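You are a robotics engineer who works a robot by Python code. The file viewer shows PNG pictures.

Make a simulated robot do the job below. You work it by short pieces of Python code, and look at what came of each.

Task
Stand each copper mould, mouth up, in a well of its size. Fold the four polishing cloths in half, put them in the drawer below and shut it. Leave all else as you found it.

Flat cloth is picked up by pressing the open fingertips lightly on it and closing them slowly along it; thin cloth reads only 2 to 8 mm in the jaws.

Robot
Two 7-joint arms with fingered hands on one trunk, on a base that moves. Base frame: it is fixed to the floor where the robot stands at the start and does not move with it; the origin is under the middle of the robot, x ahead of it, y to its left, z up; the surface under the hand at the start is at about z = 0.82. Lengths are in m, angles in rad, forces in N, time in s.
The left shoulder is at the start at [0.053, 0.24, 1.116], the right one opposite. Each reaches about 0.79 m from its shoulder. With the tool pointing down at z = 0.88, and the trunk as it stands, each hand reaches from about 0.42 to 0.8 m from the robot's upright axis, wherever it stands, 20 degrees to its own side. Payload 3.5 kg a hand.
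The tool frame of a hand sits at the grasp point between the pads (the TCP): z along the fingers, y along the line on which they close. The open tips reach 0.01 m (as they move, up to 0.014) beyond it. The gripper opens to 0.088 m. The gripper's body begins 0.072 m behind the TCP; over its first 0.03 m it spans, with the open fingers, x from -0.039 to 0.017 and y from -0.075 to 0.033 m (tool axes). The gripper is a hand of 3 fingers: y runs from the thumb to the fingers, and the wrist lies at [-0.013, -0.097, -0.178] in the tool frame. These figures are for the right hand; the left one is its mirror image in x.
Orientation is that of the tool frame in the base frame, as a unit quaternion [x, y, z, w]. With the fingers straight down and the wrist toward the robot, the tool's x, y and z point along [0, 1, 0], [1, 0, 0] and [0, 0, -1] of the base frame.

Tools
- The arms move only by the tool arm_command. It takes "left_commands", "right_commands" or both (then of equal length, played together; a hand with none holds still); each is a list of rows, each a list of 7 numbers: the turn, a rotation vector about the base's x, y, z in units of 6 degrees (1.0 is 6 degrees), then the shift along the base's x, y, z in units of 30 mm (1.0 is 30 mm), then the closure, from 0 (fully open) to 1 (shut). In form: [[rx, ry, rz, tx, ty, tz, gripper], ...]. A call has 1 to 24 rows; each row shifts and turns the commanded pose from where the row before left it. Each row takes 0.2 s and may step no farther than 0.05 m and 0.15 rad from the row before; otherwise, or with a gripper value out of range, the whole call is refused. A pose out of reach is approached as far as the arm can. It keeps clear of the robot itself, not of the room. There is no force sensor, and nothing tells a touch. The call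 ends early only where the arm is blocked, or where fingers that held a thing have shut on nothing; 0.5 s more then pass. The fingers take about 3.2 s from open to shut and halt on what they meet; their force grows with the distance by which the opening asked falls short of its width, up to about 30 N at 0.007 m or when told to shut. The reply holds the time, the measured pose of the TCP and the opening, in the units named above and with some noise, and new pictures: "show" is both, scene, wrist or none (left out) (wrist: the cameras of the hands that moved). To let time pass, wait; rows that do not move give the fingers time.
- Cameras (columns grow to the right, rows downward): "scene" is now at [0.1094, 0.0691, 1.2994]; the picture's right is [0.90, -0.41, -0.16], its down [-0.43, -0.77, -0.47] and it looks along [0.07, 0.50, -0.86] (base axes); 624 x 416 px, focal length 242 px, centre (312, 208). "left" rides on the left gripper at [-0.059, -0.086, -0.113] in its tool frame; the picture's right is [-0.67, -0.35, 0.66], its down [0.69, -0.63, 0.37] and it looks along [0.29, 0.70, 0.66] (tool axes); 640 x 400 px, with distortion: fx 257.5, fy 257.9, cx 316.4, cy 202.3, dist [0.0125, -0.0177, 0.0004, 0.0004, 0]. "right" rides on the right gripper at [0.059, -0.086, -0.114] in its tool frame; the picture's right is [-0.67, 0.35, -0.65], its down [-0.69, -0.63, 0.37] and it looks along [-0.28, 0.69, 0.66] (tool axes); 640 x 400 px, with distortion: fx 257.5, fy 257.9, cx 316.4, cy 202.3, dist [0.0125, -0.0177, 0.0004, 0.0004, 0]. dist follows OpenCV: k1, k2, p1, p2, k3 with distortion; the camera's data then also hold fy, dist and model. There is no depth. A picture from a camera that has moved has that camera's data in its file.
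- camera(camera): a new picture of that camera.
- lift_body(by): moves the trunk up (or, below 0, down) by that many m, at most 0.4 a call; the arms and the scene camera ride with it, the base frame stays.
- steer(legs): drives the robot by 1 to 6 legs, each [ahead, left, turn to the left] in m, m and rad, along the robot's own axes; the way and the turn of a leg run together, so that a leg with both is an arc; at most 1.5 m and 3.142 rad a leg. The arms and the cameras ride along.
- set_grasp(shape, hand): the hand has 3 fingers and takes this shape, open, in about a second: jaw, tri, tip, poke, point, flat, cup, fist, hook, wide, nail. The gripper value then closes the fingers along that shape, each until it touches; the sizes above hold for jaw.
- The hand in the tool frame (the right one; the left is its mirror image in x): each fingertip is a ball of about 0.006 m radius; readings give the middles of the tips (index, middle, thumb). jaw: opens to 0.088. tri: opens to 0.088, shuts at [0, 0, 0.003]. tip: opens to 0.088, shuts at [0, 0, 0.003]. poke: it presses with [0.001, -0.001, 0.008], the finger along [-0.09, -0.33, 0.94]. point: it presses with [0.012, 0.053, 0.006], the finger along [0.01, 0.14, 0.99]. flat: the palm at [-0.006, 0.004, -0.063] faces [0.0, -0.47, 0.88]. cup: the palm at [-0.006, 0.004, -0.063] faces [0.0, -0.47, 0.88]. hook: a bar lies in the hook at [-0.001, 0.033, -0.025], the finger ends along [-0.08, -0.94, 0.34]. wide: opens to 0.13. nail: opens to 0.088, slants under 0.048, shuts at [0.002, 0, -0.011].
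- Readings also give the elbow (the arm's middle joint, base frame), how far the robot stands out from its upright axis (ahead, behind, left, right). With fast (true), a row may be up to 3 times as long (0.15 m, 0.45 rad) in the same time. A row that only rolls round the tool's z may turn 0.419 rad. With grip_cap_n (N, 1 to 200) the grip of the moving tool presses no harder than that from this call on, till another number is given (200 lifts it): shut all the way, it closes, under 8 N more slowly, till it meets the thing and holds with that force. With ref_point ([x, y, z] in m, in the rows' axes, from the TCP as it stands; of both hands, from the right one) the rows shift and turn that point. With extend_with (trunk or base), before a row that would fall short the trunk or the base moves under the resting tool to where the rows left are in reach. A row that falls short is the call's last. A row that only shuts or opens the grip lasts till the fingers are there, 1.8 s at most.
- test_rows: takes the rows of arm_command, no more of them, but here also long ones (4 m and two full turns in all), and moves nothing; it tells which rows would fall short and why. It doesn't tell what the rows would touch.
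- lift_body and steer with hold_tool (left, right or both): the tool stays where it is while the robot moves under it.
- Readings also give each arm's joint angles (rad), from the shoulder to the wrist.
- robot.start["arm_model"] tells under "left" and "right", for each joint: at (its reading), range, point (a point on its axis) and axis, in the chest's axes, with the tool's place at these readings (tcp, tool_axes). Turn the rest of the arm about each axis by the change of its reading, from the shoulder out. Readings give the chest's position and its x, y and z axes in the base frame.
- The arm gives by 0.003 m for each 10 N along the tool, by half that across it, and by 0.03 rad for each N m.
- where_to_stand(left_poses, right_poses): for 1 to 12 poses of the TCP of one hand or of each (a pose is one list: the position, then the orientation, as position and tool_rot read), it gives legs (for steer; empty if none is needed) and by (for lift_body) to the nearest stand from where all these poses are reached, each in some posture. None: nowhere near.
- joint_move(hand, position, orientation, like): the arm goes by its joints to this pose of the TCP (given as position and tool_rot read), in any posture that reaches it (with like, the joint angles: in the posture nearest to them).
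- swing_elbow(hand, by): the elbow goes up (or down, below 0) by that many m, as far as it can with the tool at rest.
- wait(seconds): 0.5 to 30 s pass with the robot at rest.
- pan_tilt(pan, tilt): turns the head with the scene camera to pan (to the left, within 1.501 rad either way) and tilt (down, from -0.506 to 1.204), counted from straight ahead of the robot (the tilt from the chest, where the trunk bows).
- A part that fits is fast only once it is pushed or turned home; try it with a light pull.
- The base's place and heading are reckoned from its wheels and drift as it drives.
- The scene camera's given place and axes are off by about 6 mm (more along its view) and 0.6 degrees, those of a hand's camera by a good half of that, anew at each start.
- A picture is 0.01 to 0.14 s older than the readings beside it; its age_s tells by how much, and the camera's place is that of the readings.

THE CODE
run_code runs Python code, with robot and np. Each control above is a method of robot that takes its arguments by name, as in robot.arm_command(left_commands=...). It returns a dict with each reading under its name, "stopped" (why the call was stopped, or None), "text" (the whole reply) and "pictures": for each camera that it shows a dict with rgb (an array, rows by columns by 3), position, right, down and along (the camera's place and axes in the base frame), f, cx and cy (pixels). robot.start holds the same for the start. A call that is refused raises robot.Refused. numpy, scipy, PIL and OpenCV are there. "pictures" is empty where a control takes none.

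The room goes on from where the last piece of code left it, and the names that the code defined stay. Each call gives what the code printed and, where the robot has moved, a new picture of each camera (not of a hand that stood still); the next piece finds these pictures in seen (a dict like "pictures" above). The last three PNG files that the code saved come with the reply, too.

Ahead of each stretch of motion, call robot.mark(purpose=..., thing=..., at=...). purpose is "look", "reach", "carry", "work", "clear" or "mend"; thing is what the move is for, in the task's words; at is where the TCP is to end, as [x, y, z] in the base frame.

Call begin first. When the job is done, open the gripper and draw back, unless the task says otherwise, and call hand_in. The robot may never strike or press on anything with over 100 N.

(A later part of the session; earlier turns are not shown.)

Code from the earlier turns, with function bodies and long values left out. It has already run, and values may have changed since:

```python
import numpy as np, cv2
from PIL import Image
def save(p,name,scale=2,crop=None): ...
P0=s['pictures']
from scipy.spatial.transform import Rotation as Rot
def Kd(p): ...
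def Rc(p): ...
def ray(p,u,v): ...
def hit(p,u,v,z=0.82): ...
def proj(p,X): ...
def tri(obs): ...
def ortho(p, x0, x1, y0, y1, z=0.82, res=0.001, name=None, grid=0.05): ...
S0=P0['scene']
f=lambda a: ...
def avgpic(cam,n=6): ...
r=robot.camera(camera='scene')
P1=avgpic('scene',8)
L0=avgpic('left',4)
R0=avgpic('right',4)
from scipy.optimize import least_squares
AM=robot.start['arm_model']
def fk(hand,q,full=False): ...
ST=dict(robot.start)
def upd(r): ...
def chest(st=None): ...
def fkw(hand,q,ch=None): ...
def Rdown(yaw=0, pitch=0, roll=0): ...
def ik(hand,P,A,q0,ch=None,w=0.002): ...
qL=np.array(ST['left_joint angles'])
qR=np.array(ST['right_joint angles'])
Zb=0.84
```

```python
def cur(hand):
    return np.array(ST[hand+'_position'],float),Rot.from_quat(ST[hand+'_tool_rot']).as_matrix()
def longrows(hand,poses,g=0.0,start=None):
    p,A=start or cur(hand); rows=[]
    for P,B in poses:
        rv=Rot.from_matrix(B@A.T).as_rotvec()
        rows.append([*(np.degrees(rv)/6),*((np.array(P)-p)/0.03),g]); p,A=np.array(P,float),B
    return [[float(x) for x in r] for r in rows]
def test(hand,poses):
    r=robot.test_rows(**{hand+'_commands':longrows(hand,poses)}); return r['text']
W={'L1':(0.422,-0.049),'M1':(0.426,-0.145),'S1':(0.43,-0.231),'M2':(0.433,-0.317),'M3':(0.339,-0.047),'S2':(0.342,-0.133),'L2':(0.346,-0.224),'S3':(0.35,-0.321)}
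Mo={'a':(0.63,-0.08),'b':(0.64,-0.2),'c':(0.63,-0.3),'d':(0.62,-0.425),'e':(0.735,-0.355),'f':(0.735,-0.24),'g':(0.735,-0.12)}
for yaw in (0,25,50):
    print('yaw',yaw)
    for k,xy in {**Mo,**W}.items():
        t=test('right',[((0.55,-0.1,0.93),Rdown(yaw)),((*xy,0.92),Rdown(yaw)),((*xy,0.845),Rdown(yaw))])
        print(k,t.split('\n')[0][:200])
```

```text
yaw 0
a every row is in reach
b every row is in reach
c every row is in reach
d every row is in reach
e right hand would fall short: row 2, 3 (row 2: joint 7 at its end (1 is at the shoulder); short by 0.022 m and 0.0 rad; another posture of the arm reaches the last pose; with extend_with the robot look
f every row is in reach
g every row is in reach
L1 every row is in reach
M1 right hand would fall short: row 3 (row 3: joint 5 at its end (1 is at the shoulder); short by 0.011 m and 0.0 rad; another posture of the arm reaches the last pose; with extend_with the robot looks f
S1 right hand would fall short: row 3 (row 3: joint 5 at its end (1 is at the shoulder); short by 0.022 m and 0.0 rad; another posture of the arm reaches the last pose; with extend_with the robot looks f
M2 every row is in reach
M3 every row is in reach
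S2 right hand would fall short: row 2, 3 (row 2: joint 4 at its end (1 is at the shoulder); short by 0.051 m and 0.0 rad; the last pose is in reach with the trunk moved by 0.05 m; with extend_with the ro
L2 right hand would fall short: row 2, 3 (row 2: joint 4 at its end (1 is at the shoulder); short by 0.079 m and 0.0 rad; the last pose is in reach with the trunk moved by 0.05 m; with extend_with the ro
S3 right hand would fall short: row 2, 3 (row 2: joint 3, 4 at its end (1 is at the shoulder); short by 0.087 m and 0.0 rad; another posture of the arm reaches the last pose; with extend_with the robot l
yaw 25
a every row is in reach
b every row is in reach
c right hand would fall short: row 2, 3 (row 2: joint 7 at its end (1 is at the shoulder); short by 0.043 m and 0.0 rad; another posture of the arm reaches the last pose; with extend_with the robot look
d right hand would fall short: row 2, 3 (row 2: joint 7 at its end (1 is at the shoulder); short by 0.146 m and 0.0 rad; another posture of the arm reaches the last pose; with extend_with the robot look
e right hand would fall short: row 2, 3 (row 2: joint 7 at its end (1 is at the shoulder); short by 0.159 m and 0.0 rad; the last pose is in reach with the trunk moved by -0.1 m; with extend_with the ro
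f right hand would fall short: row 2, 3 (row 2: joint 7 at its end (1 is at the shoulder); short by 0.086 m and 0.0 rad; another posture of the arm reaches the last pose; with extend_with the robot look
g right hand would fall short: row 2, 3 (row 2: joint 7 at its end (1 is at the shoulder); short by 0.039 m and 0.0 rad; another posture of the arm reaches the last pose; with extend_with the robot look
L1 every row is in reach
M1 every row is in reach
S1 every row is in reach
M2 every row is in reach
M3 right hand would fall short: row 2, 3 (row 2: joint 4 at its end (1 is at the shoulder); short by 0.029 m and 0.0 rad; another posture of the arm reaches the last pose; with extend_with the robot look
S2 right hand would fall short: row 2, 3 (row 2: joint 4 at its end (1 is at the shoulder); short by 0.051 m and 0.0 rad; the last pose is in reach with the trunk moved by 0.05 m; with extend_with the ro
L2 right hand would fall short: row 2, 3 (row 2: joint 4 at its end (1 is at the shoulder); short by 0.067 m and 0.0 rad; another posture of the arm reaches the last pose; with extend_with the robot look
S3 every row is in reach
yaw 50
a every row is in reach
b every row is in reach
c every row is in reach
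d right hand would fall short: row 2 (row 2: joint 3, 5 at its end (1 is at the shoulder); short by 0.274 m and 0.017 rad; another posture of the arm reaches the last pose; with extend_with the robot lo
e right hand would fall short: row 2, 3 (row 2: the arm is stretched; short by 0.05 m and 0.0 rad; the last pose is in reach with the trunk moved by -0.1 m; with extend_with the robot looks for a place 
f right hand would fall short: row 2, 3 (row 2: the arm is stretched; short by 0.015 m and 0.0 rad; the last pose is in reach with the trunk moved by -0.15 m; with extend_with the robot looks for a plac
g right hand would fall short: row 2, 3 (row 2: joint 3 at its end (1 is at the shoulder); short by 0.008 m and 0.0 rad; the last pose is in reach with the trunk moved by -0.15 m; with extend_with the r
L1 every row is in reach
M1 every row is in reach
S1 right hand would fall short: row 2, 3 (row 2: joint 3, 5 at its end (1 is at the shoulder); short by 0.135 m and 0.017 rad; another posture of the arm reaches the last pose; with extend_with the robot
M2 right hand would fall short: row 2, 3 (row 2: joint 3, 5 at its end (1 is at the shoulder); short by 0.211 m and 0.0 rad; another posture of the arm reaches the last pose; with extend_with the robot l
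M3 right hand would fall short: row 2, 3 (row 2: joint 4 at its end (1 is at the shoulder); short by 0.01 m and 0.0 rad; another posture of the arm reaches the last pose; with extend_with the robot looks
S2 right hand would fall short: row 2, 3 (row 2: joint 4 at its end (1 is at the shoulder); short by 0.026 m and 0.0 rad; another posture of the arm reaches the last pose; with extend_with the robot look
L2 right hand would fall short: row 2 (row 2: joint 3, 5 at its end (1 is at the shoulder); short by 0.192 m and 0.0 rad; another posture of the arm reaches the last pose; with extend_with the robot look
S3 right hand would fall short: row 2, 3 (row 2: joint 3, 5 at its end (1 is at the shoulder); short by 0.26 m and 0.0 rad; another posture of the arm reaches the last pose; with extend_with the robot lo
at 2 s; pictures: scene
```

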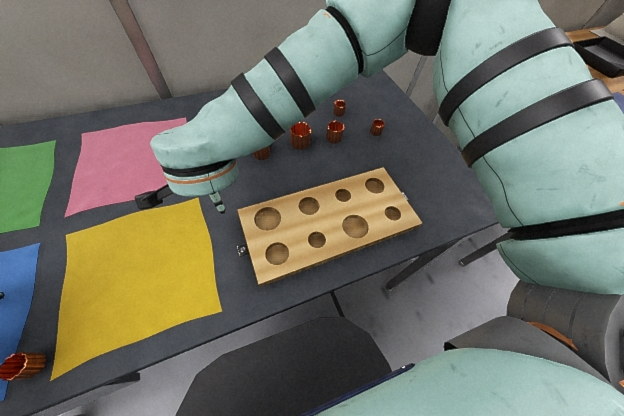

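```python
import time
_AX={h:[np.array(a)/np.linalg.norm(a) for a in AM[h]['axis']] for h in AM}
_PT={h:np.array(AM[h]['point']) for h in AM}
def _sk(a): return np.array([[0,-a[2],a[1]],[a[2],0,-a[0]],[-a[1],a[0],0]])
_K={h:[(_sk(a),_sk(a)@_sk(a)) for a in _AX[h]] for h in AM}
_RG={h:np.array(AM[h]['range']) for h in AM}
def fkj(h,q):
    R=np.eye(3);t=np.zeros(3);pts=np.zeros((7,3));ax=np.zeros((7,3));at=AM[h]['at']
    for i in range(7):
        p=_PT[h][i];pts[i]=R@p+t;ax[i]=R@_AX[h][i];d=q[i]-at[i]
        Ri=np.eye(3)+np.sin(d)*_K[h][i][0]+(1-np.cos(d))*_K[h][i][1]
        t=t+R@(p-Ri@p);R=R@Ri
    P=R@np.array(AM[h]['tcp'])+t;A=R@np.array(AM[h]['tool_axes']).T
    J=np.vstack([np.cross(ax,P-pts).T,ax.T]); return P,A,J,pts
def rv(M): return cv2.Rodrigues(M)[0].ravel()
def ikf(h,P,A,q0,ch=None,it=40,null=0.15):
    c,C=ch or chest(); P=C.T@(np.array(P)-c); A=C.T@A; q=np.array(q0,float); rg=_RG[h]; mid=rg.mean(1);hw=(rg[:,1]-rg[:,0])/2
    for k in range(it):
        p,a,J,pts=fkj(h,q); e=np.r_[P-p,0.25*rv(A@a.T)]; J=J.copy();J[3:]*=0.25
        Jp=J.T@np.linalg.inv(J@J.T+1e-4*np.eye(6)); dq=Jp@e
        if k<it-6:
            g=-((q-mid)/hw)**7/hw; dq+=null*(np.eye(7)-Jp@J)@g*3
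        n=np.abs(dq).max()
        if n>0.35: dq*=0.35/n
        q=np.clip(q+dq,rg[:,0]+.01,rg[:,1]-.01)
    p,a,J,pts=fkj(h,q); e=np.r_[P-p,0.25*rv(A@a.T)]
    return q,np.linalg.norm(e),np.minimum(q-rg[:,0],rg[:,1]-q).min(),pts@C.T+c
rng=np.random.default_rng(0)
def fams(h,P,A,n=25,ch=None):
    out=[]
    for i in range(n):
        q0=rng.uniform(_RG[h][:,0],_RG[h][:,1]); q,e,m,pts=ikf(h,P,A,q0,ch,it=60)
        if e<0.002 and not any(np.abs(q-o[0]).max()<0.5 for o in out): out.append((q,m,pts[3]))
    return sorted(out,key=lambda o:-o[1])
t0=time.time()
for nm,P in [('a',(0.63,-0.08,0.85)),('L2',(0.346,-0.224,0.86)),('e',(0.735,-0.355,0.845))]:
  for yaw in (-30,0,30):
    print(nm,yaw)
    for q,m,el in fams('right',P,Rdown(yaw),14): print('   ',q.round(2),round(m,2),el.round(2))
print(time.time()-t0)
```

```text
a -30
    [ 1.51  0.53 -1.33  1.29  1.34 -1.77  2.23] 0.77 [ 0.38 -0.28  1.07]
    [ 1.87  0.5  -1.94  1.29 -2.29  1.33 -1.62] 0.57 [ 0.39 -0.24  1.17]
    [ 1.02 -0.05 -0.17  1.27  0.33 -2.04  1.57] 0.35 [ 0.3  -0.17  0.93]
    [ 1.1   0.2  -0.53  1.28  2.46  2.11 -2.7 ] 0.31 [ 0.33 -0.23  0.95]
a 0
    [ 1.7   0.69 -1.69  1.44  1.29 -1.11  1.72] 0.87 [ 0.38 -0.31  1.14]
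    [ 0.96  0.16 -0.3   1.41  0.67 -1.82  1.11] 0.57 [ 0.31 -0.23  0.92]
    [ 1.91  0.63 -2.03  1.43 -2.23  0.87 -1.81] 0.54 [ 0.38 -0.28  1.19]
a 30
    [ 1.51  0.77 -1.43  1.4   1.41 -0.88  0.84] 1.12 [ 0.37 -0.35  1.1 ]
    [ 0.96  0.25 -0.25  1.37  0.98 -1.65  0.49] 0.65 [ 0.31 -0.26  0.93]
    [ 0.98 -0.19  0.33  1.37  2.57  1.8   2.12] 0.21 [ 0.29 -0.15  0.92]
    [ 1.08  0.51 -0.63  1.38 -2.78  1.43  2.98] 0.02 [ 0.33 -0.32  0.97]
L2 -30
L2 0
L2 30
e -30
    [ 1.58  0.74 -1.77  0.65  1.69 -0.92  1.24] 0.61 [ 0.37 -0.33  1.11]
    [ 1.31  0.21  0.8   0.64 -0.28 -1.25  0.61] 0.6 [ 0.37 -0.25  1.01]
    [ 1.3   0.65 -0.73  0.64  0.99 -1.24  1.14] 0.6 [ 0.36 -0.33  1.04]
    [ 1.55  0.75 -1.65  0.65 -2.05  0.96 -2.41] 0.59 [ 0.37 -0.34  1.1 ]
    [ 1.68  0.17  2.14  0.64 -1.57 -0.78  0.27] 0.43 [ 0.38 -0.21  1.09]
    [1.48 0.12 1.45 0.65 1.71 1.05 2.96] 0.04 [ 0.38 -0.22  1.04]
e 0
    [1.53 0.23 1.7  0.6  1.93 1.09 2.16] 0.56 [ 0.38 -0.25  1.06]
    [ 1.43  0.8  -1.34  0.6   1.8  -0.83  0.33] 0.56 [ 0.36 -0.36  1.08]
    [ 1.55  0.23  1.75  0.6  -0.67 -1.07 -0.41] 0.56 [ 0.38 -0.25  1.06]
    [ 1.27  0.7  -0.67  0.59  1.31 -1.05  0.33] 0.55 [ 0.35 -0.35  1.04]
    [ 1.24  0.39  0.48  0.59  0.43 -1.27  0.06] 0.55 [ 0.36 -0.3   1.01]
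    [ 1.66  0.76 -2.21  0.59 -0.8   0.58  2.92] 0.08 [ 0.37 -0.34  1.12]
e 30
1.172842025756836
at 2 s; pictures: none, as the robot has not moved
```

```python
qN=np.array([1.2,0.6,-0.9,1.5,1.1,-1.3,1.1]); qF=np.array([1.9,0.6,-1.9,1.5,-2.2,1.1,-1.7])
def table(h,T,q0,yaws,dx=0,dy=0,dz=0):
    c,C=chest(); ch=(c+[dx,dy,dz],C)
    print('     ',' '.join('%5d'%y for y in yaws))
    for k,P in T.items():
        row=[]
        for y in yaws:
            m=9
            for z in (P[2],P[2]+0.07):
                q,e,mm,pts=ikf(h,(P[0],P[1],z),Rdown(y),q0,ch,it=40)
                m=min(m,mm if e<0.002 else -1)
            row.append('%5.2f'%m if m>=0 else '    -')
        print('%-5s'%k,' '.join(row))
T={**{k:(*v,0.845) for k,v in Mo.items()},**{k:(*v,0.855) for k,v in W.items()}}
yaws=[-60,-45,-30,-15,0,15,30,45,60,75,90]
print('natural');table('right',T,qN,yaws)
print('flipped');table('right',T,qF,yaws)
print('natural back 0.04');table('right',T,qN,yaws,dx=-0.04)
TL={'m':(0.283,0.368,0.84),**{k:(*W[k],0.855) for k in('S1','S2','M3','M1')}}
print('left');table('left',TL,qL,[30,15,0,-15,-30,-45,-60,-75,-90])
print(robot.where_to_stand(right_poses=[[*T[k],*Rot.from_matrix(Rdown(0)).as_quat()] for k in('a','d','e','L2','S2','S3','M3')])['text'])
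```

```text
natural
        -60   -45   -30   -15     0    15    30    45    60    75    90
a      0.19  0.49  0.74  0.89  0.96  1.02  1.05  1.05  1.01  0.88  0.67
b      0.36  0.69  0.90  0.98  0.97  1.01  1.08  1.08  0.89  0.76  0.51
c      0.54  0.83  0.96  0.93  0.96  1.02  1.12  0.92  0.76  0.66  0.20
d      0.88  1.07  1.04  1.06  1.12  1.10  0.90  0.77  0.51     -     -
e         -  0.42  0.60  0.64  0.56  0.16     -     -     -     -     -
f         -  0.43  0.68  0.76  0.76  0.67  0.41     -     -     -     -
g         -     -  0.26  0.58  0.65  0.62  0.43     -     -     -     -
L1     0.01     -     -  0.14  0.23  0.20  0.21  0.25  0.31  0.40  0.50
M1        -     -     -  0.11  0.08  0.09  0.13  0.19  0.28  0.37  0.48
S1        -     -  0.09  0.06  0.07  0.11  0.17  0.25  0.35  0.45  0.50
M2        -  0.14  0.12  0.12  0.16  0.22  0.30  0.40  0.50  0.46  0.33
M3     0.01     -     -     -     -     -     -     -  0.02  0.10  0.18
S2        -     -     -     -     -     -     -     -     -  0.05  0.15
L2        -     -     -     -     -     -     -     -  0.05  0.14  0.22
S3        -     -     -     -     -     -  0.03  0.11  0.21  0.18  0.20
flipped
        -60   -45   -30   -15     0    15    30    45    60    75    90
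a      0.59  0.58  0.58  0.57  0.56  0.66  0.34     -     -     -     -
b      0.57  0.57  0.53  0.51  0.58  0.47     -     -     -     -     -
c      0.57  0.52  0.48  0.51  0.61  0.14     -     -     -     -     -
d      0.56  0.54  0.58  0.58  0.11     -     -     -     -     -     -
e         -  0.42  0.57  0.26     -     -     -     -     -     -     -
f         -  0.44  0.68  0.57  0.22     -     -     -     -     -     -
g         -     -  0.27  0.58  0.41     -     -     -     -     -     -
L1     0.59  0.48  0.38  0.29  0.18  0.06  0.06  0.20  0.31     -     -
M1     0.36  0.26  0.18  0.10     -     -  0.11  0.18     -     -     -
S1     0.24  0.15  0.06     -     -  0.08  0.14  0.01     -     -     -
M2     0.21  0.07     -     -  0.10  0.18     -     -     -     -     -
M3     0.36  0.26  0.16  0.07     -     -     -     -  0.01  0.09  0.14
S2     0.12  0.02     -     -     -     -     -     -     -     -     -
L2        -     -     -     -     -     -     -     -     -     -     -
S3        -     -     -     -     -     -     -     -     -     -     -
natural back 0.04
        -60   -45   -30   -15     0    15    30    45    60    75    90
a      0.45  0.61  0.72  0.82  0.89  0.94  0.96  0.94  0.78  0.43     -
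b      0.64  0.82  1.00  1.08  1.13  1.16  1.08  0.92  0.68     -     -
c      0.73  0.93  1.14  1.16  1.18  1.17  1.04  0.85  0.55     -     -
d      0.97  1.10  1.14  1.13  1.06  0.93  0.72  0.21     -     -     -
e         -     -     -     -     -     -     -     -     -     -     -
f         -     -     -     -     -     -     -     -     -     -     -
g         -     -     -     -     -     -     -     -     -     -     -
L1        -     -  0.01  0.32  0.36  0.34  0.35  0.40  0.47  0.56  0.68
M1        -     -  0.18  0.26  0.23  0.24  0.28  0.35  0.44  0.54  0.65
S1        -  0.09  0.24  0.21  0.22  0.25  0.32  0.40  0.50  0.61  0.49
M2     0.08  0.30  0.27  0.27  0.30  0.36  0.44  0.54  0.64  0.48  0.34
M3     0.01     -     -     -  0.10  0.07  0.07  0.10  0.16  0.24  0.33
S2        -     -     -     -     -     -     -  0.03  0.11  0.20  0.30
L2        -     -     -     -     -     -  0.01  0.09  0.18  0.27  0.37
S3        -     -     -     -  0.04  0.09  0.17  0.26  0.36  0.39  0.30
left
         30    15     0   -15   -30   -45   -60   -75   -90
m         -     -     -     -  0.03  0.12  0.21  0.30  0.29
S1        -  0.12  0.21  0.29  0.35  0.40  0.42  0.43  0.41
S2     0.01     -  0.12  0.44  0.48  0.46  0.47  0.52  0.60
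M3        -     -  0.02  0.22  0.18  0.18  0.21  0.27  0.35
M1     0.06  0.21  0.45  0.51  0.56  0.60  0.63  0.64  0.64
legs: [[0.075, -0.15, 0.0]]
by: 0.1
at 2 s; pictures: scene
```

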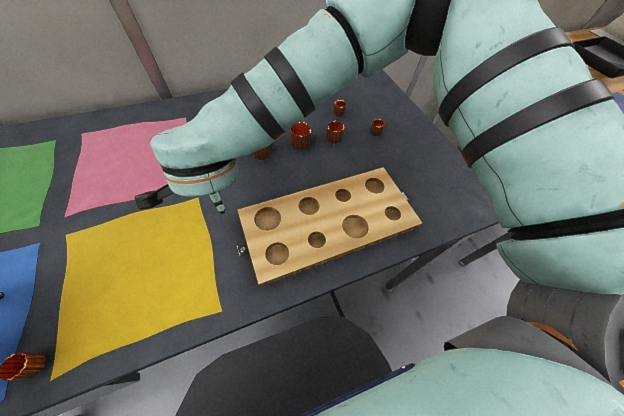

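```python
def handpts(h,P,A):
    sx=1 if h=='right' else -1
    L=np.array([[0,0.055,0.01],[0,-0.055,0.01],[sx*0.075,-0.1,-0.114],[sx*0.059,-0.086,-0.09],[0,0.04,-0.07],[0,-0.09,-0.1]])
    return P+L@A.T
def simjm(h,q0,q1):
    for s_ in np.linspace(0,1,11):
        q=q0+(q1-q0)*s_; p,a,pts=fkw(h,q); hp=handpts(h,p,a); print(round(s_,1),p.round(3),'minz',hp[:,2].min().round(3),a[:,2].round(2))
q1,e,m,pts=ikf('right',(0.55,-0.12,0.97),Rdown(15),qN); print(q1.round(2),e,m,pts[3])
simjm('right',qR,q1)
def drawcyl(p,im,c,r,z0,z1,sc,off,col=(0,255,0)):
    th=np.linspace(0,2*np.pi,60)
    for z in (z0,z1):
        uv=proj(p,np.stack([c[0]+r*np.cos(th),c[1]+r*np.sin(th),np.full(60,z)],1))
        if np.isnan(uv).any(): continue
        uv=((uv+0.5-off)*sc-0.5)
        cv2.polylines(im,[np.round(uv*16).astype(np.int32)],True,col,1,cv2.LINE_AA,4)
def zoom(p,crop,sc):
    im=Image.fromarray(p['rgb']).crop(crop); return np.array(im.resize((int(im.width*sc),int(im.height*sc)),Image.BICUBIC))
ZT=0.817
g=lambda u,v:(225+u/7-.43,85+v/7-.43)
for nm,top,wd,bot in [('b',(533,310),146,(528,452)),('c',(777,290),122,(762,407)),('d',(1075,268),88,(1054,357)),('e',(805,132),84,(798,222))]:
    B=hit(P1,*g(*bot),ZT); o=np.array(P1['position']); d=(B-o)[:2]; d/=np.linalg.norm(d)
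    dep=(B-o)@P1['along']; r=wd/7/242.5*dep/2
    c=B[:2]+d*r; w=ray(P1,*g(*top)); t=np.linalg.norm(c-o[:2])/np.linalg.norm(w[:2]); top3=o+w*t
    print(nm,c.round(4),'r',round(r,4),'top',top3.round(4))
```

```text
[ 1.3   0.94 -0.85  1.92  1.49 -1.71  1.43] 7.244417918960238e-17 0.5961923667499245 [ 0.33111143 -0.40488948  1.07925441]
0.0 [0.465 0.033 0.918] minz 0.908 [-0.  0. -1.]
0.1 [0.404 0.081 0.914] minz 0.882 [-0.34  0.38 -0.86]
0.2 [0.362 0.132 0.954] minz 0.905 [-0.49  0.73 -0.47]
0.3 [0.359 0.169 1.023] minz 0.969 [-0.33  0.95 -0.  ]
0.4 [0.399 0.179 1.094] minz 1.036 [0.08 0.94 0.33]
0.5 [0.468 0.157 1.14 ] minz 1.089 [0.56 0.74 0.38]
0.6 [0.541 0.109 1.147] minz 1.058 [0.89 0.45 0.13]
0.7 [0.593 0.046 1.116] minz 1.044 [ 0.94  0.18 -0.28]
0.8 [ 0.611 -0.018  1.064] minz 1.031 [ 0.74  0.02 -0.67]
0.9 [ 0.593 -0.074  1.01 ] minz 0.983 [ 0.39 -0.03 -0.92]
1.0 [ 0.55 -0.12  0.97] minz 0.96 [ 0. -0. -1.]
b [ 0.6472 -0.1994] r 0.0288 top [ 0.6471 -0.1998  0.8625]
c [ 0.6391 -0.3016] r 0.0248 top [ 0.6403 -0.2994  0.8552]
d [ 0.6248 -0.4331] r 0.0186 top [ 0.6277 -0.4298  0.8476]
e [ 0.7368 -0.3587] r 0.0187 top [ 0.7388 -0.3551  0.8485]
at 2 s; pictures: none, as the robot has not moved
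```

```python
def quat(A): return [float(x) for x in Rot.from_matrix(A).as_quat()]
Pt=[0.615,-0.085,0.935]
q1,e,m,pts=ikf('right',Pt,Rdown(25),np.array([1.2,0.7,-0.8,1.6,1.3,-1.4,1.0])); print(q1.round(2),e,m,pts[3])
simjm('right',qR,q1)
robot.mark(purpose="reach",thing="copper mould",at=[0.635,-0.08,0.845])
r=upd(robot.joint_move(hand='right',position=Pt,orientation=quat(Rdown(25)),like=[float(x) for x in q1]))
print(r['text'])
```

```text
[ 1.3   0.72 -0.83  1.55  1.39 -1.5   0.99] 3.559862221219806e-16 0.9614422690917062 [ 0.35321895 -0.35279294  1.04963952]
0.0 [0.465 0.033 0.918] minz 0.908 [-0.  0. -1.]
0.1 [0.412 0.084 0.913] minz 0.882 [-0.33  0.36 -0.87]
0.2 [0.376 0.14  0.949] minz 0.902 [-0.49  0.7  -0.52]
0.3 [0.378 0.184 1.014] minz 0.96 [-0.36  0.93 -0.06]
0.4 [0.422 0.201 1.085] minz 1.026 [0.01 0.95 0.32]
0.5 [0.497 0.183 1.134] minz 1.079 [0.48 0.76 0.44]
0.6 [0.58  0.135 1.143] minz 1.061 [0.86 0.45 0.25]
0.7 [0.644 0.07  1.11 ] minz 1.033 [ 0.98  0.15 -0.14]
0.8 [0.671 0.005 1.05 ] minz 1.023 [ 0.81 -0.04 -0.58]
0.9 [ 0.658 -0.047  0.985] minz 0.96 [ 0.44 -0.08 -0.89]
1.0 [ 0.615 -0.085  0.935] minz 0.925 [ 0. -0. -1.]
time: 7.0
left_position: [0.3584, 0.4317, 0.8399]
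left_tool_rot: [0.707, 0.708, -0.002, 0.001]
left_grip_width: 0.0876
left_shape: jaw
left_fingertips: [[-0.0043, 0.0492, 0.001], [0.0093, 0.0505, 0.0024], [-0.0001, -0.05, 0.0007]]
left_joint angles: [-0.524, 1.299, 0.394, 2.248, 1.227, -1.012, 0.813]
left_elbow: [-0.011, 0.53, 1.064]
right_position: [0.6154, -0.0848, 0.9354]
right_tool_rot: [0.537, 0.844, 0.0, 0.002]
right_grip_width: 0.0879
right_shape: jaw
right_fingertips: [[0.0049, 0.0489, 0.0018], [-0.0091, 0.0497, 0.0029], [-0.0002, -0.0493, 0.0013]]
right_joint angles: [1.299, 0.733, -0.834, 1.567, 1.395, -1.503, 0.995]
right_elbow: [0.352, -0.355, 1.052]
trunk travel left (down, up): [-0.196, 0.258]
robot x, y, heading: [0.0004, -0.0017, 0.001]
stands out: [0.68, 0.23, 0.6, 0.43]
chest position: [0.0258, 0.0012, 1.1185]
chest axes: [[0.9841, -0.0002, -0.1775], [0.0, 1.0, -0.001], [0.1775, 0.001, 0.9841]]
head pan, tilt: [-0.351, 0.85]
at 7 s; pictures: scene, right
```

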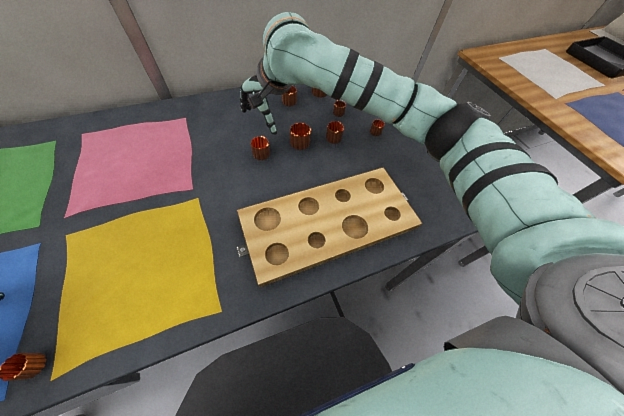

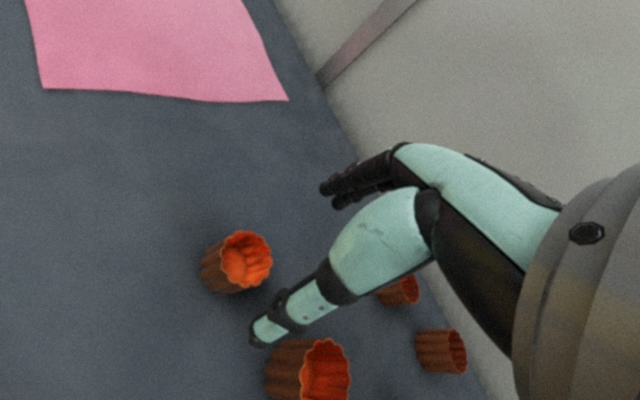

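```python
P2=avgpic('scene',8); R1=avgpic('right',4)
save(P2,'a.png',8,(230,60,400,175))
save(R1,'b.png',4,(180,200,500,400))
ortho(P2,0.5,0.98,-0.65,0.15,z=ZT,res=0.0007,name='c.png')
```

```text
at 7 s; pictures: a.png, b.png, c.png
```

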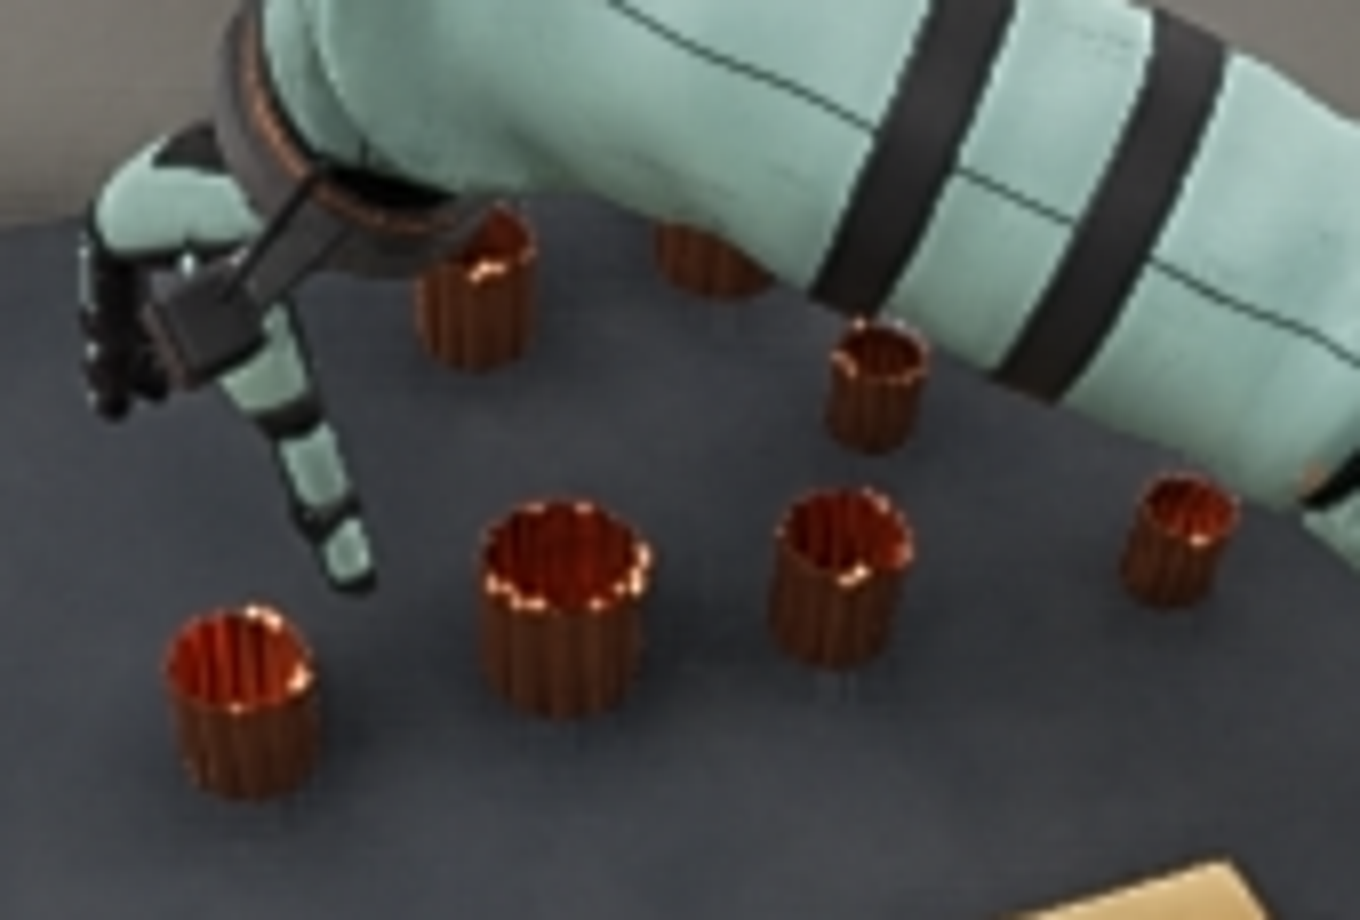

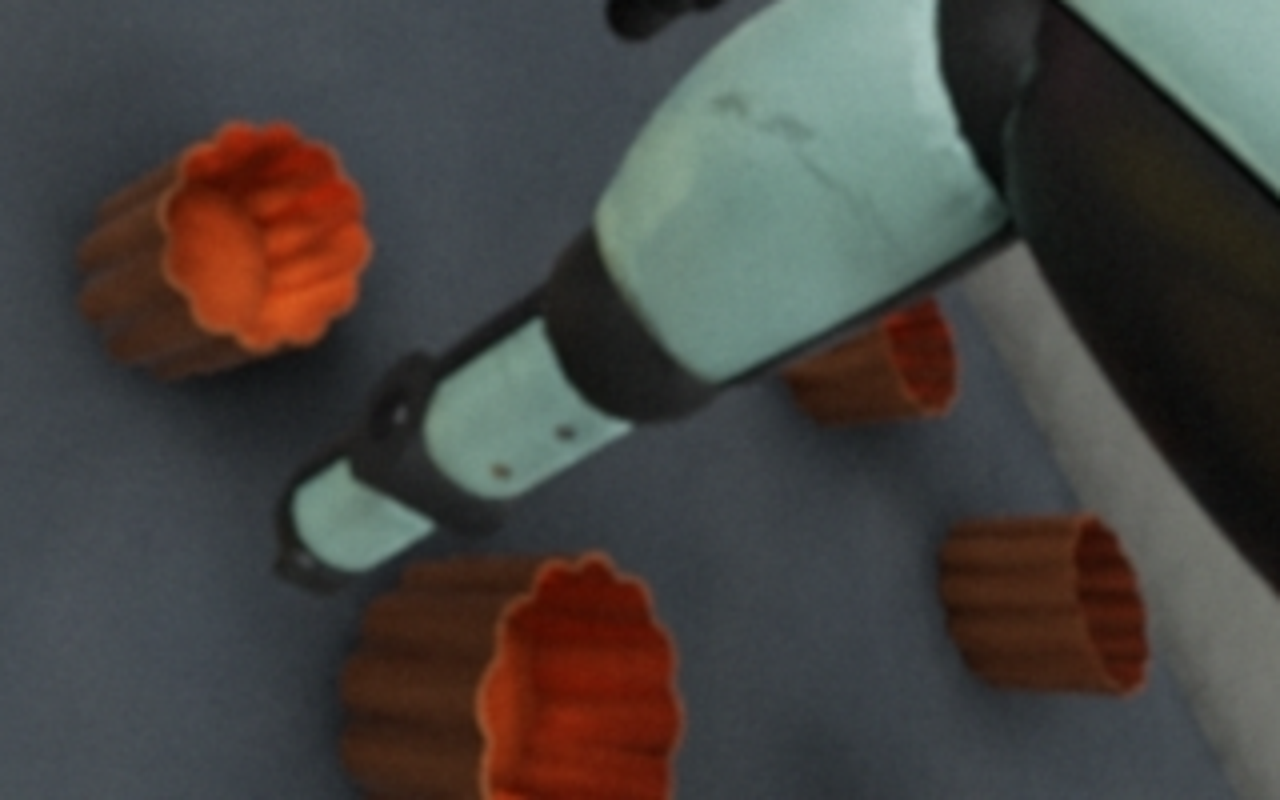

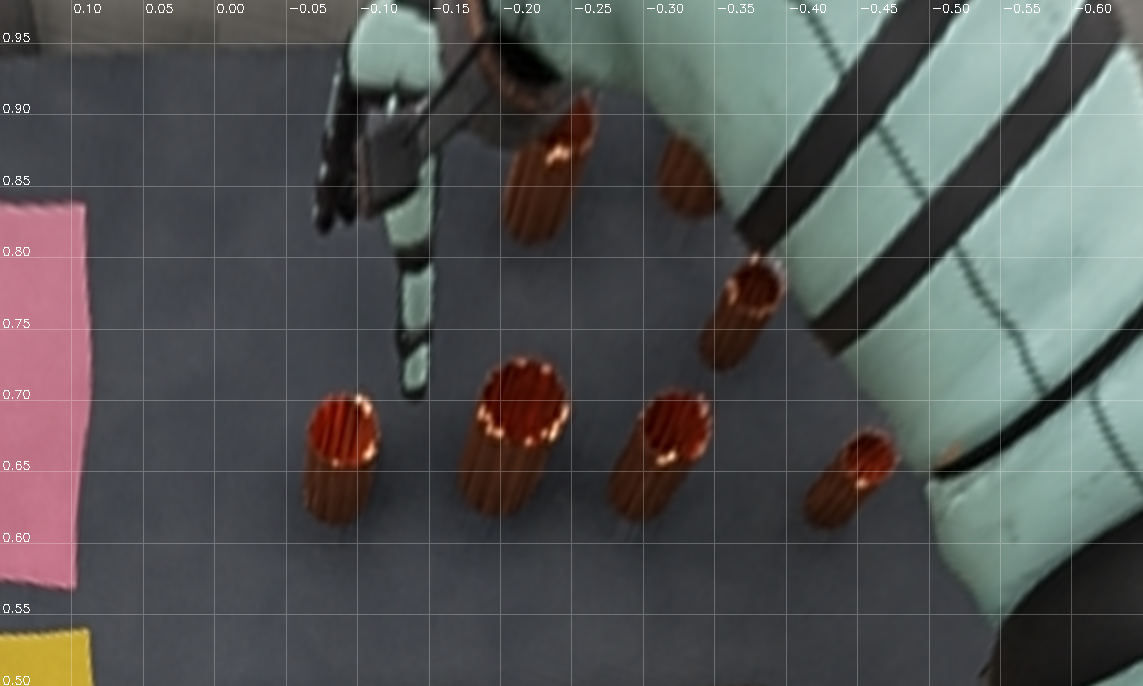

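```python
from scipy.ndimage import map_coordinates, gaussian_filter
CAL={'scene':np.zeros(6),'left':np.zeros(6),'right':np.zeros(6)}
def adj(p,d):
    R=Rc(p); q=dict(p); q['position']=np.array(p['position'])+R.T@d[:3]
    R2=cv2.Rodrigues(np.array(d[3:6],float))[0]@R; q['right'],q['down'],q['along']=R2; return q
def cal(p): return adj(p,CAL[p['cam']])
def nrm(p,uv):
    K,d=Kd(p); x=cv2.undistortPoints(np.array(uv,float).reshape(-1,1,2),K,d)[:,0]; return np.c_[x,np.ones(len(x))]
def hitn(p,n,z):
    w=n@Rc(p); o=np.array(p['position']); return o+w*((z-o[2])/w[:,2])[:,None]
def samp(img,uv):
    return np.stack([map_coordinates(img[...,c],[uv[...,1],uv[...,0]],order=1,mode='nearest') for c in range(3)],-1)
def edges(p,X,N,span=6,okfn=None,mincon=18):
    # X: model points, N: outward normals (3D); returns subpixel edge points (mid colour crossing)
    img=p['rgb'].astype(float); a=proj(p,X); T=np.cross(N,[0,0,1.]); t=proj(p,X+T*1e-3)-a; b=proj(p,X+N*1e-3)-a
    out=[];H,Wd=img.shape[:2]; s_=np.arange(-span,span+.01,0.25)
    for i in range(len(X)):
        if np.isnan(a[i]).any() or np.isnan(t[i]).any(): continue
        n=np.array([t[i,1],-t[i,0]]); n/=np.linalg.norm(n)
        if n@b[i]<0: n=-n
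        uv=a[i]+s_[:,None]*n
        if uv[:,0].min()<1 or uv[:,0].max()>Wd-2 or uv[:,1].min()<1 or uv[:,1].max()>H-2: continue
        c=samp(img,uv); gr=np.linalg.norm(np.gradient(gaussian_filter(c,(1.5,0)),axis=0),axis=1)
        k=gr[7:-7].argmax()+7; ci,co=c[k-7],c[k+7]
        if np.linalg.norm(ci-co)<mincon: continue
        if okfn and not okfn(ci,co): continue
        d=(co-ci); tt=((c[k-7:k+8]-ci)@d)/(d@d); j=np.where((tt[:-1]<.5)&(tt[1:]>=.5))[0]
        if len(j)!=1: continue
        j=j[0]; ss=s_[k-7+j]+0.25*(0.5-tt[j])/(tt[j+1]-tt[j]); out.append((i,*(a[i]+ss*n),np.linalg.norm(b[i]@n)))
    return np.array(out).reshape(-1,4)
def hsv(c): return cv2.cvtColor(np.clip(c,0,255).astype(np.uint8).reshape(1,1,3),cv2.COLOR_RGB2HSV)[0,0].astype(int)
HUE={'yellow':26,'blue':107,'pink':168,'green':58}
def okcloth(nm):
    def f(ci,co):
        a=hsv(ci); b=hsv(co); return abs(a[0]-HUE[nm])<12 and a[1]>45 and b[1]<95 and 35<b[2]<125 and b[2]<a[2]-15
    return f
def okwell(ci,co):
    a=hsv(ci);b=hsv(co); return 10<b[0]<28 and 8<a[0]<30 and b[2]>a[2]+12 and b[1]>50
CL={'yellow':[(0.262,0.345),(0.265,0.08),(0.535,0.092),(0.525,0.35)],'blue':[(0.252,0.667),(0.254,0.398),(0.518,0.398),(0.518,0.665)],
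    'pink':[(0.57,0.364),(0.565,0.10),(0.836,0.095),(0.837,0.355)],'green':[(0.552,0.675),(0.56,0.407),(0.825,0.413),(0.82,0.68)]}
for p,c in [(S0,'scene'),(P1,'scene'),(P2,'scene'),(L0,'left'),(R0,'right'),(R1,'right')]: p['cam']=c
WR={'L':0.0285,'M':0.0235,'S':0.0185}
def getobs(p,cloths=True,wells=None,span=6):
    pc=cal(p); O=[]
    if cloths:
      for nm,cs in CL.items():
        for s_ in range(4):
            a=np.array(cs[s_]);b=np.array(cs[(s_+1)%4]); t=np.linspace(0.08,0.92,30); X=np.c_[a+t[:,None]*(b-a),np.full(30,ZT+0.001)]
            d=(b-a)/np.linalg.norm(b-a); N=np.tile([-d[1],d[0],0],(30,1))
            if N[0,:2]@(a-np.mean(cs,0))<0: N=-N
            e=edges(pc,X,N,span=9 if p['cam']=='scene' else 16,okfn=okcloth(nm))
            if len(e)>4: O.append(('side',(nm,s_),nrm(p,e[:,1:3]),e[:,3],e[:,1:3]))
    for k in (W if wells is None else wells):
        th=np.linspace(0,2*np.pi,40,endpoint=False); N=np.c_[np.cos(th),np.sin(th),0*th]
        e=edges(pc,np.array([*W[k],Zb])+N*WR[k[0]],N,span=span,okfn=okwell)
        if len(e)>8: O.append(('well',k,nrm(p,e[:,1:3]),e[:,3],e[:,1:3]))
    return O
PICS=[(S0,getobs(S0)),(P2,getobs(P2)),(L0,getobs(L0)),(R0,getobs(R0,span=14)),(R1,getobs(R1))]
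def showobs(p,O,name,sc=2.5):
    im=zoom(p,(0,0,p['rgb'].shape[1],p['rgb'].shape[0]),sc)
    for o in O:
        for u,v in o[4]: cv2.circle(im,(int((u+.5)*sc),int((v+.5)*sc)),2,(255,0,0),-1)
    Image.fromarray(im).save(name)
for p,O in PICS: print(p['cam'],[(o[1],len(o[2])) for o in O])
showobs(*PICS[1],'a.png',2);showobs(*PICS[2],'b.png',1.5);showobs(*PICS[3],'c.png',1.5)
```

```text
scene [(('yellow', 0), 30), (('yellow', 1), 30), (('yellow', 2), 30), (('yellow', 3), 27), (('blue', 0), 30), (('blue', 1), 24), (('blue', 2), 30), (('blue', 3), 12), (('pink', 0), 27), (('pink', 1), 9), (('pink', 2), 18), (('pink', 3), 30), (('green', 0), 30), (('green', 1), 30), (('green', 2), 30), (('green', 3), 30), ('L1', 29), ('M3', 28), ('S2', 9)]
scene [(('yellow', 0), 30), (('yellow', 1), 30), (('yellow', 2), 30), (('yellow', 3), 29), (('blue', 1), 24), (('blue', 2), 5), (('pink', 0), 30), (('pink', 1), 30), (('pink', 2), 30), (('pink', 3), 30), (('green', 0), 5), (('green', 1), 30), (('green', 2), 12), ('L1', 40), ('M1', 40), ('S1', 40), ('M2', 40), ('M3', 40), ('S2', 40), ('L2', 40), ('S3', 40)]
left [(('yellow', 2), 7), (('yellow', 3), 26), (('blue', 1), 18), (('blue', 2), 7), (('blue', 3), 7), (('pink', 0), 8), (('pink', 3), 8), (('green', 0), 11), (('green', 1), 30), (('green', 2), 30)]
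right [(('yellow', 1), 20), (('yellow', 2), 23), (('pink', 0), 20), (('pink', 1), 30), (('pink', 2), 16), ('L1', 18)]
right [(('pink', 0), 10), (('pink', 1), 30), (('pink', 2), 21)]
at 7 s; pictures: a.png, b.png, c.png
```

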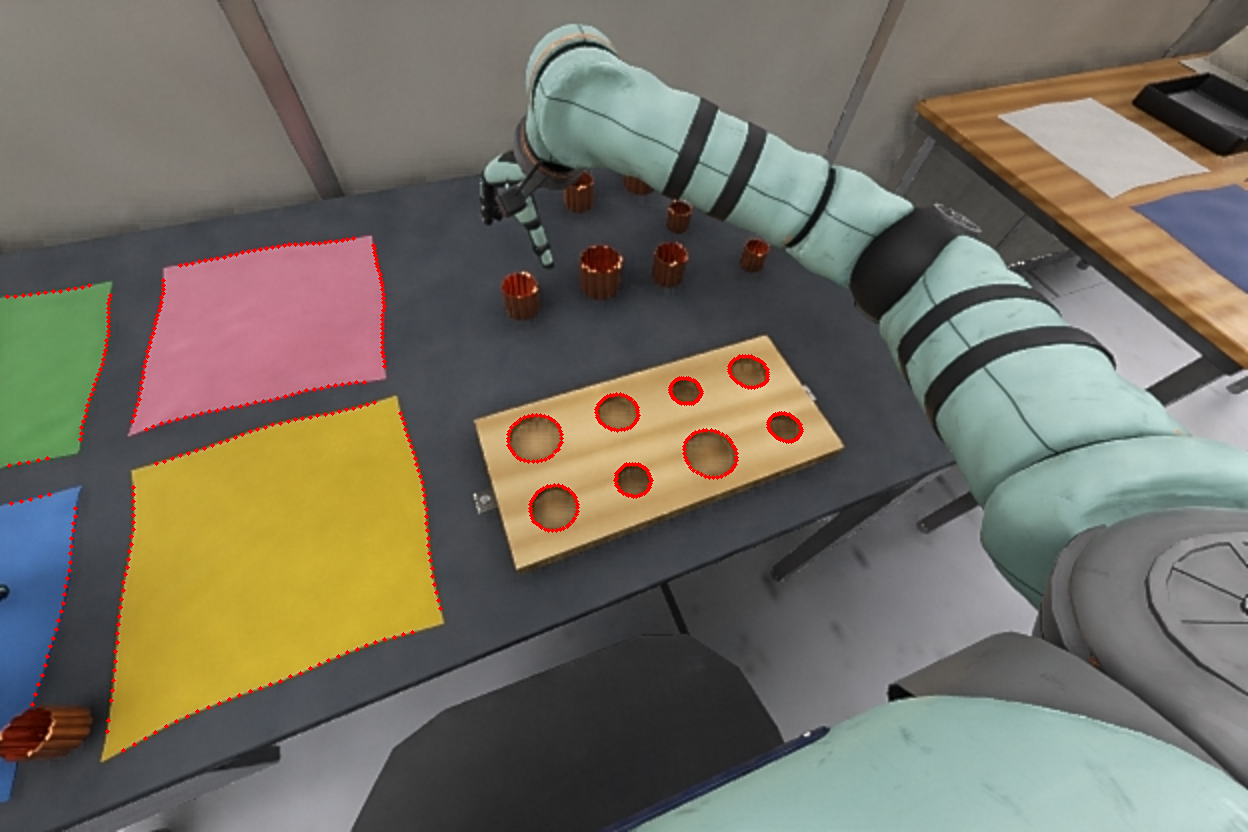

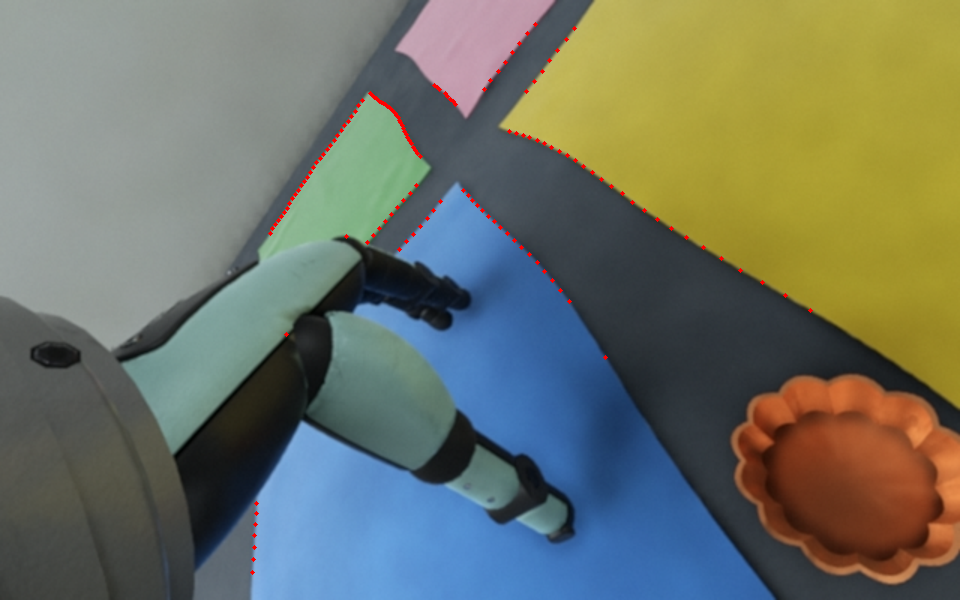

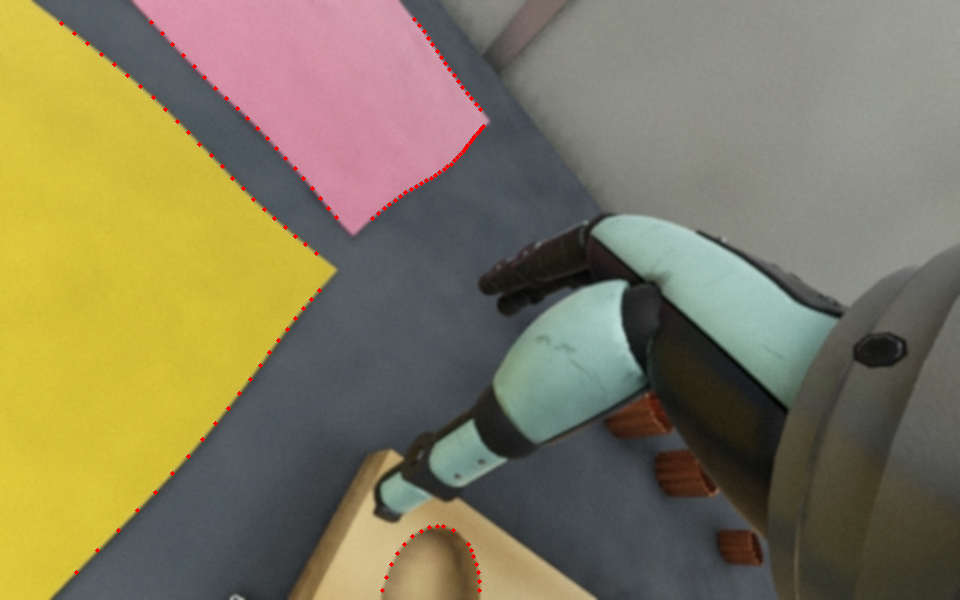

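```python
def bspl(t,n=9):
    t=np.clip(t,0,1)*(n-3); i=np.minimum(t.astype(int),n-4); u=t-i
    B=np.zeros((len(t),n)); w=np.stack([(1-u)**3,3*u**3-6*u*u+4,-3*u**3+3*u*u+3*u+1,u**3],1)/6
    for k in range(4): B[np.arange(len(t)),i+k]=w[:,k]
    return B
PTS=[]  # (pic, X world, u, v, sigma px)
def ba(PICS,verbose=True):
    global ZT,Zb
    cams=['scene','left','right']; wk=list(W); n=len(PICS)
    x0=np.r_[np.concatenate([CAL[c] for c in cams]),ZT,Zb,np.array([W[k] for k in wk]).ravel(),[WR[s_] for s_ in 'LMS'],np.zeros(6*n)]
    sig={'scene':np.r_[.0035,.0035,.006,[.0065]*3],'left':np.r_[.002,.002,.0033,[.0036]*3],'right':np.r_[.002,.002,.0033,[.0036]*3]}
    def f(x,parts=False):
        C={c:x[6*i:6*i+6] for i,c in enumerate(cams)}; zt,zb=x[18:20]; Wc=dict(zip(wk,x[20:36].reshape(-1,2))); rr=dict(zip('LMS',x[36:39])); D=x[39:].reshape(-1,6)
        res=[];sides={};lab=[]
        for j,(p,O) in enumerate(PICS):
            q=adj(adj(p,C[p['cam']]),D[j])
            for o in O:
                w=1/np.sqrt((0.35/(o[3]*1e3))**2+0.0004**2)
                if o[0]=='well':
                    X=hitn(q,o[2],zb); res.append((np.linalg.norm(X[:,:2]-Wc[o[1]],axis=1)-rr[o[1][0]])*w*0.5)
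                else: sides.setdefault(o[1],[]).append((hitn(q,o[2],zt+0.0015),w*0.4))
            for pp,X,u,v,sg in PTS:
                if pp is p: res.append((proj(q,X)[0]-[u,v])/sg)
        for (nm,s_),L in sides.items():
            X=np.vstack([l[0] for l in L])[:,:2]; w=np.concatenate([l[1] for l in L]); a=np.array(CL[nm][s_]);b=np.array(CL[nm][(s_+1)%4]);d=b-a
            t=(X-a)@d/(d@d); o=(X-a)@np.array([-d[1],d[0]])/np.linalg.norm(d); B=bspl(t)
            D2=np.diff(np.eye(9),2,axis=0)*60
            co=np.linalg.lstsq(np.vstack([B*w[:,None],D2]),np.r_[o*w,np.zeros(7)],rcond=None)[0]; res.append((o-B@co)*w)
        pri=np.r_[np.concatenate([C[c]/sig[c] for c in cams]),(zt-0.82)/0.005,(D/np.r_[[.0005]*3,[.0012]*3]).ravel()]
        return np.r_[np.concatenate(res),pri]
    so=least_squares(f,x0,x_scale=1e-3,loss='soft_l1',f_scale=1.5,max_nfev=15); x=so.x
    cov=np.linalg.pinv(so.jac.T@so.jac); sd=np.sqrt(np.diag(cov))
    for i,c in enumerate(cams): CAL[c]=x[6*i:6*i+6]
    ZT,Zb=x[18:20]
    for k,v in zip(wk,x[20:36].reshape(-1,2)): W[k]=tuple(v)
    for k,v in zip('LMS',x[36:39]): WR[k]=v
    if verbose:
        print('rms',np.sqrt(np.mean(so.fun**2)).round(2))
        for i,c in enumerate(cams): print(c,(CAL[c]*1e3).round(1),(sd[6*i:6*i+6]*1e3).round(1))
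        print('ZT,Zb',round(ZT,4),round(Zb,4),(sd[18:20]*1e3).round(1),{k:round(v,4) for k,v in WR.items()})
        print({k:np.round(v,4).tolist() for k,v in W.items()},(sd[20:36]*1e3).round(1))
ba(PICS)
def tips(hand,st=None):
    st=st or ST; A=Rot.from_quat(st[hand+'_tool_rot']).as_matrix(); return np.array(st[hand+'_position'])+np.array(st[hand+'_fingertips'])@A.T
def drawtips(p,im,T,sc,off):
    for X in T:
        uv=(proj(p,X)[0]+.5-off)*sc-.5; d=(X-p['position'])@p['along']
        if not np.isnan(uv).any(): cv2.circle(im,(int(uv[0]),int(uv[1])),int(0.006/d*p['f']*sc),(0,255,0),1,cv2.LINE_AA)
im=zoom(R1,(220,160,380,360),5); drawtips(cal(R1),im,tips('right'),5,np.array([220,160]))
im2=zoom(L0,(260,170,420,370),5); drawtips(cal(L0),im2,tips('left'),5,np.array([260,170])); Image.fromarray(np.hstack([im,im2])).save('a.png')
im=zoom(P2,(230,80,290,145),10); drawtips(cal(P2),im,tips('right'),10,np.array([230,80]))
im2=zoom(S0,(345,95,405,160),10); drawtips(cal(S0),im2,tips('left'),10,np.array([345,95])); Image.fromarray(np.hstack([im,im2])).save('b.png')
```

```text
rms 0.44
scene [-0.9  2.7 -3.   5.6  5.   5.9] [0.6 1.5 1.6 1.8 1.7 2. ]
left [ 0.3 -1.2 -2.2 -3.4 -2.1 -0.3] [1.5 1.5 2.2 2.6 2.3 2.3]
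right [0.7 2.3 1.  0.5 0.4 5.2] [1.4 1.3 1.8 2.7 2.7 2.5]
ZT,Zb 0.821 0.8445 [1.9 2.2] {'L': np.float64(0.0284), 'M': np.float64(0.0234), 'S': np.float64(0.0182)}
{'L1': [0.4141, -0.0432], 'M1': [0.4185, -0.138], 'S1': [0.4224, -0.2231], 'M2': [0.4262, -0.3079], 'M3': [0.3319, -0.042], 'S2': [0.3358, -0.1268], 'L2': [0.3396, -0.2167], 'S3': [0.3439, -0.3115]} [1.5 1.  1.6 1.2 1.7 1.5 1.9 1.8 1.2 0.9 1.3 1.1 1.4 1.4 1.6 1.8]
at 7 s; pictures: a.png, b.png
```

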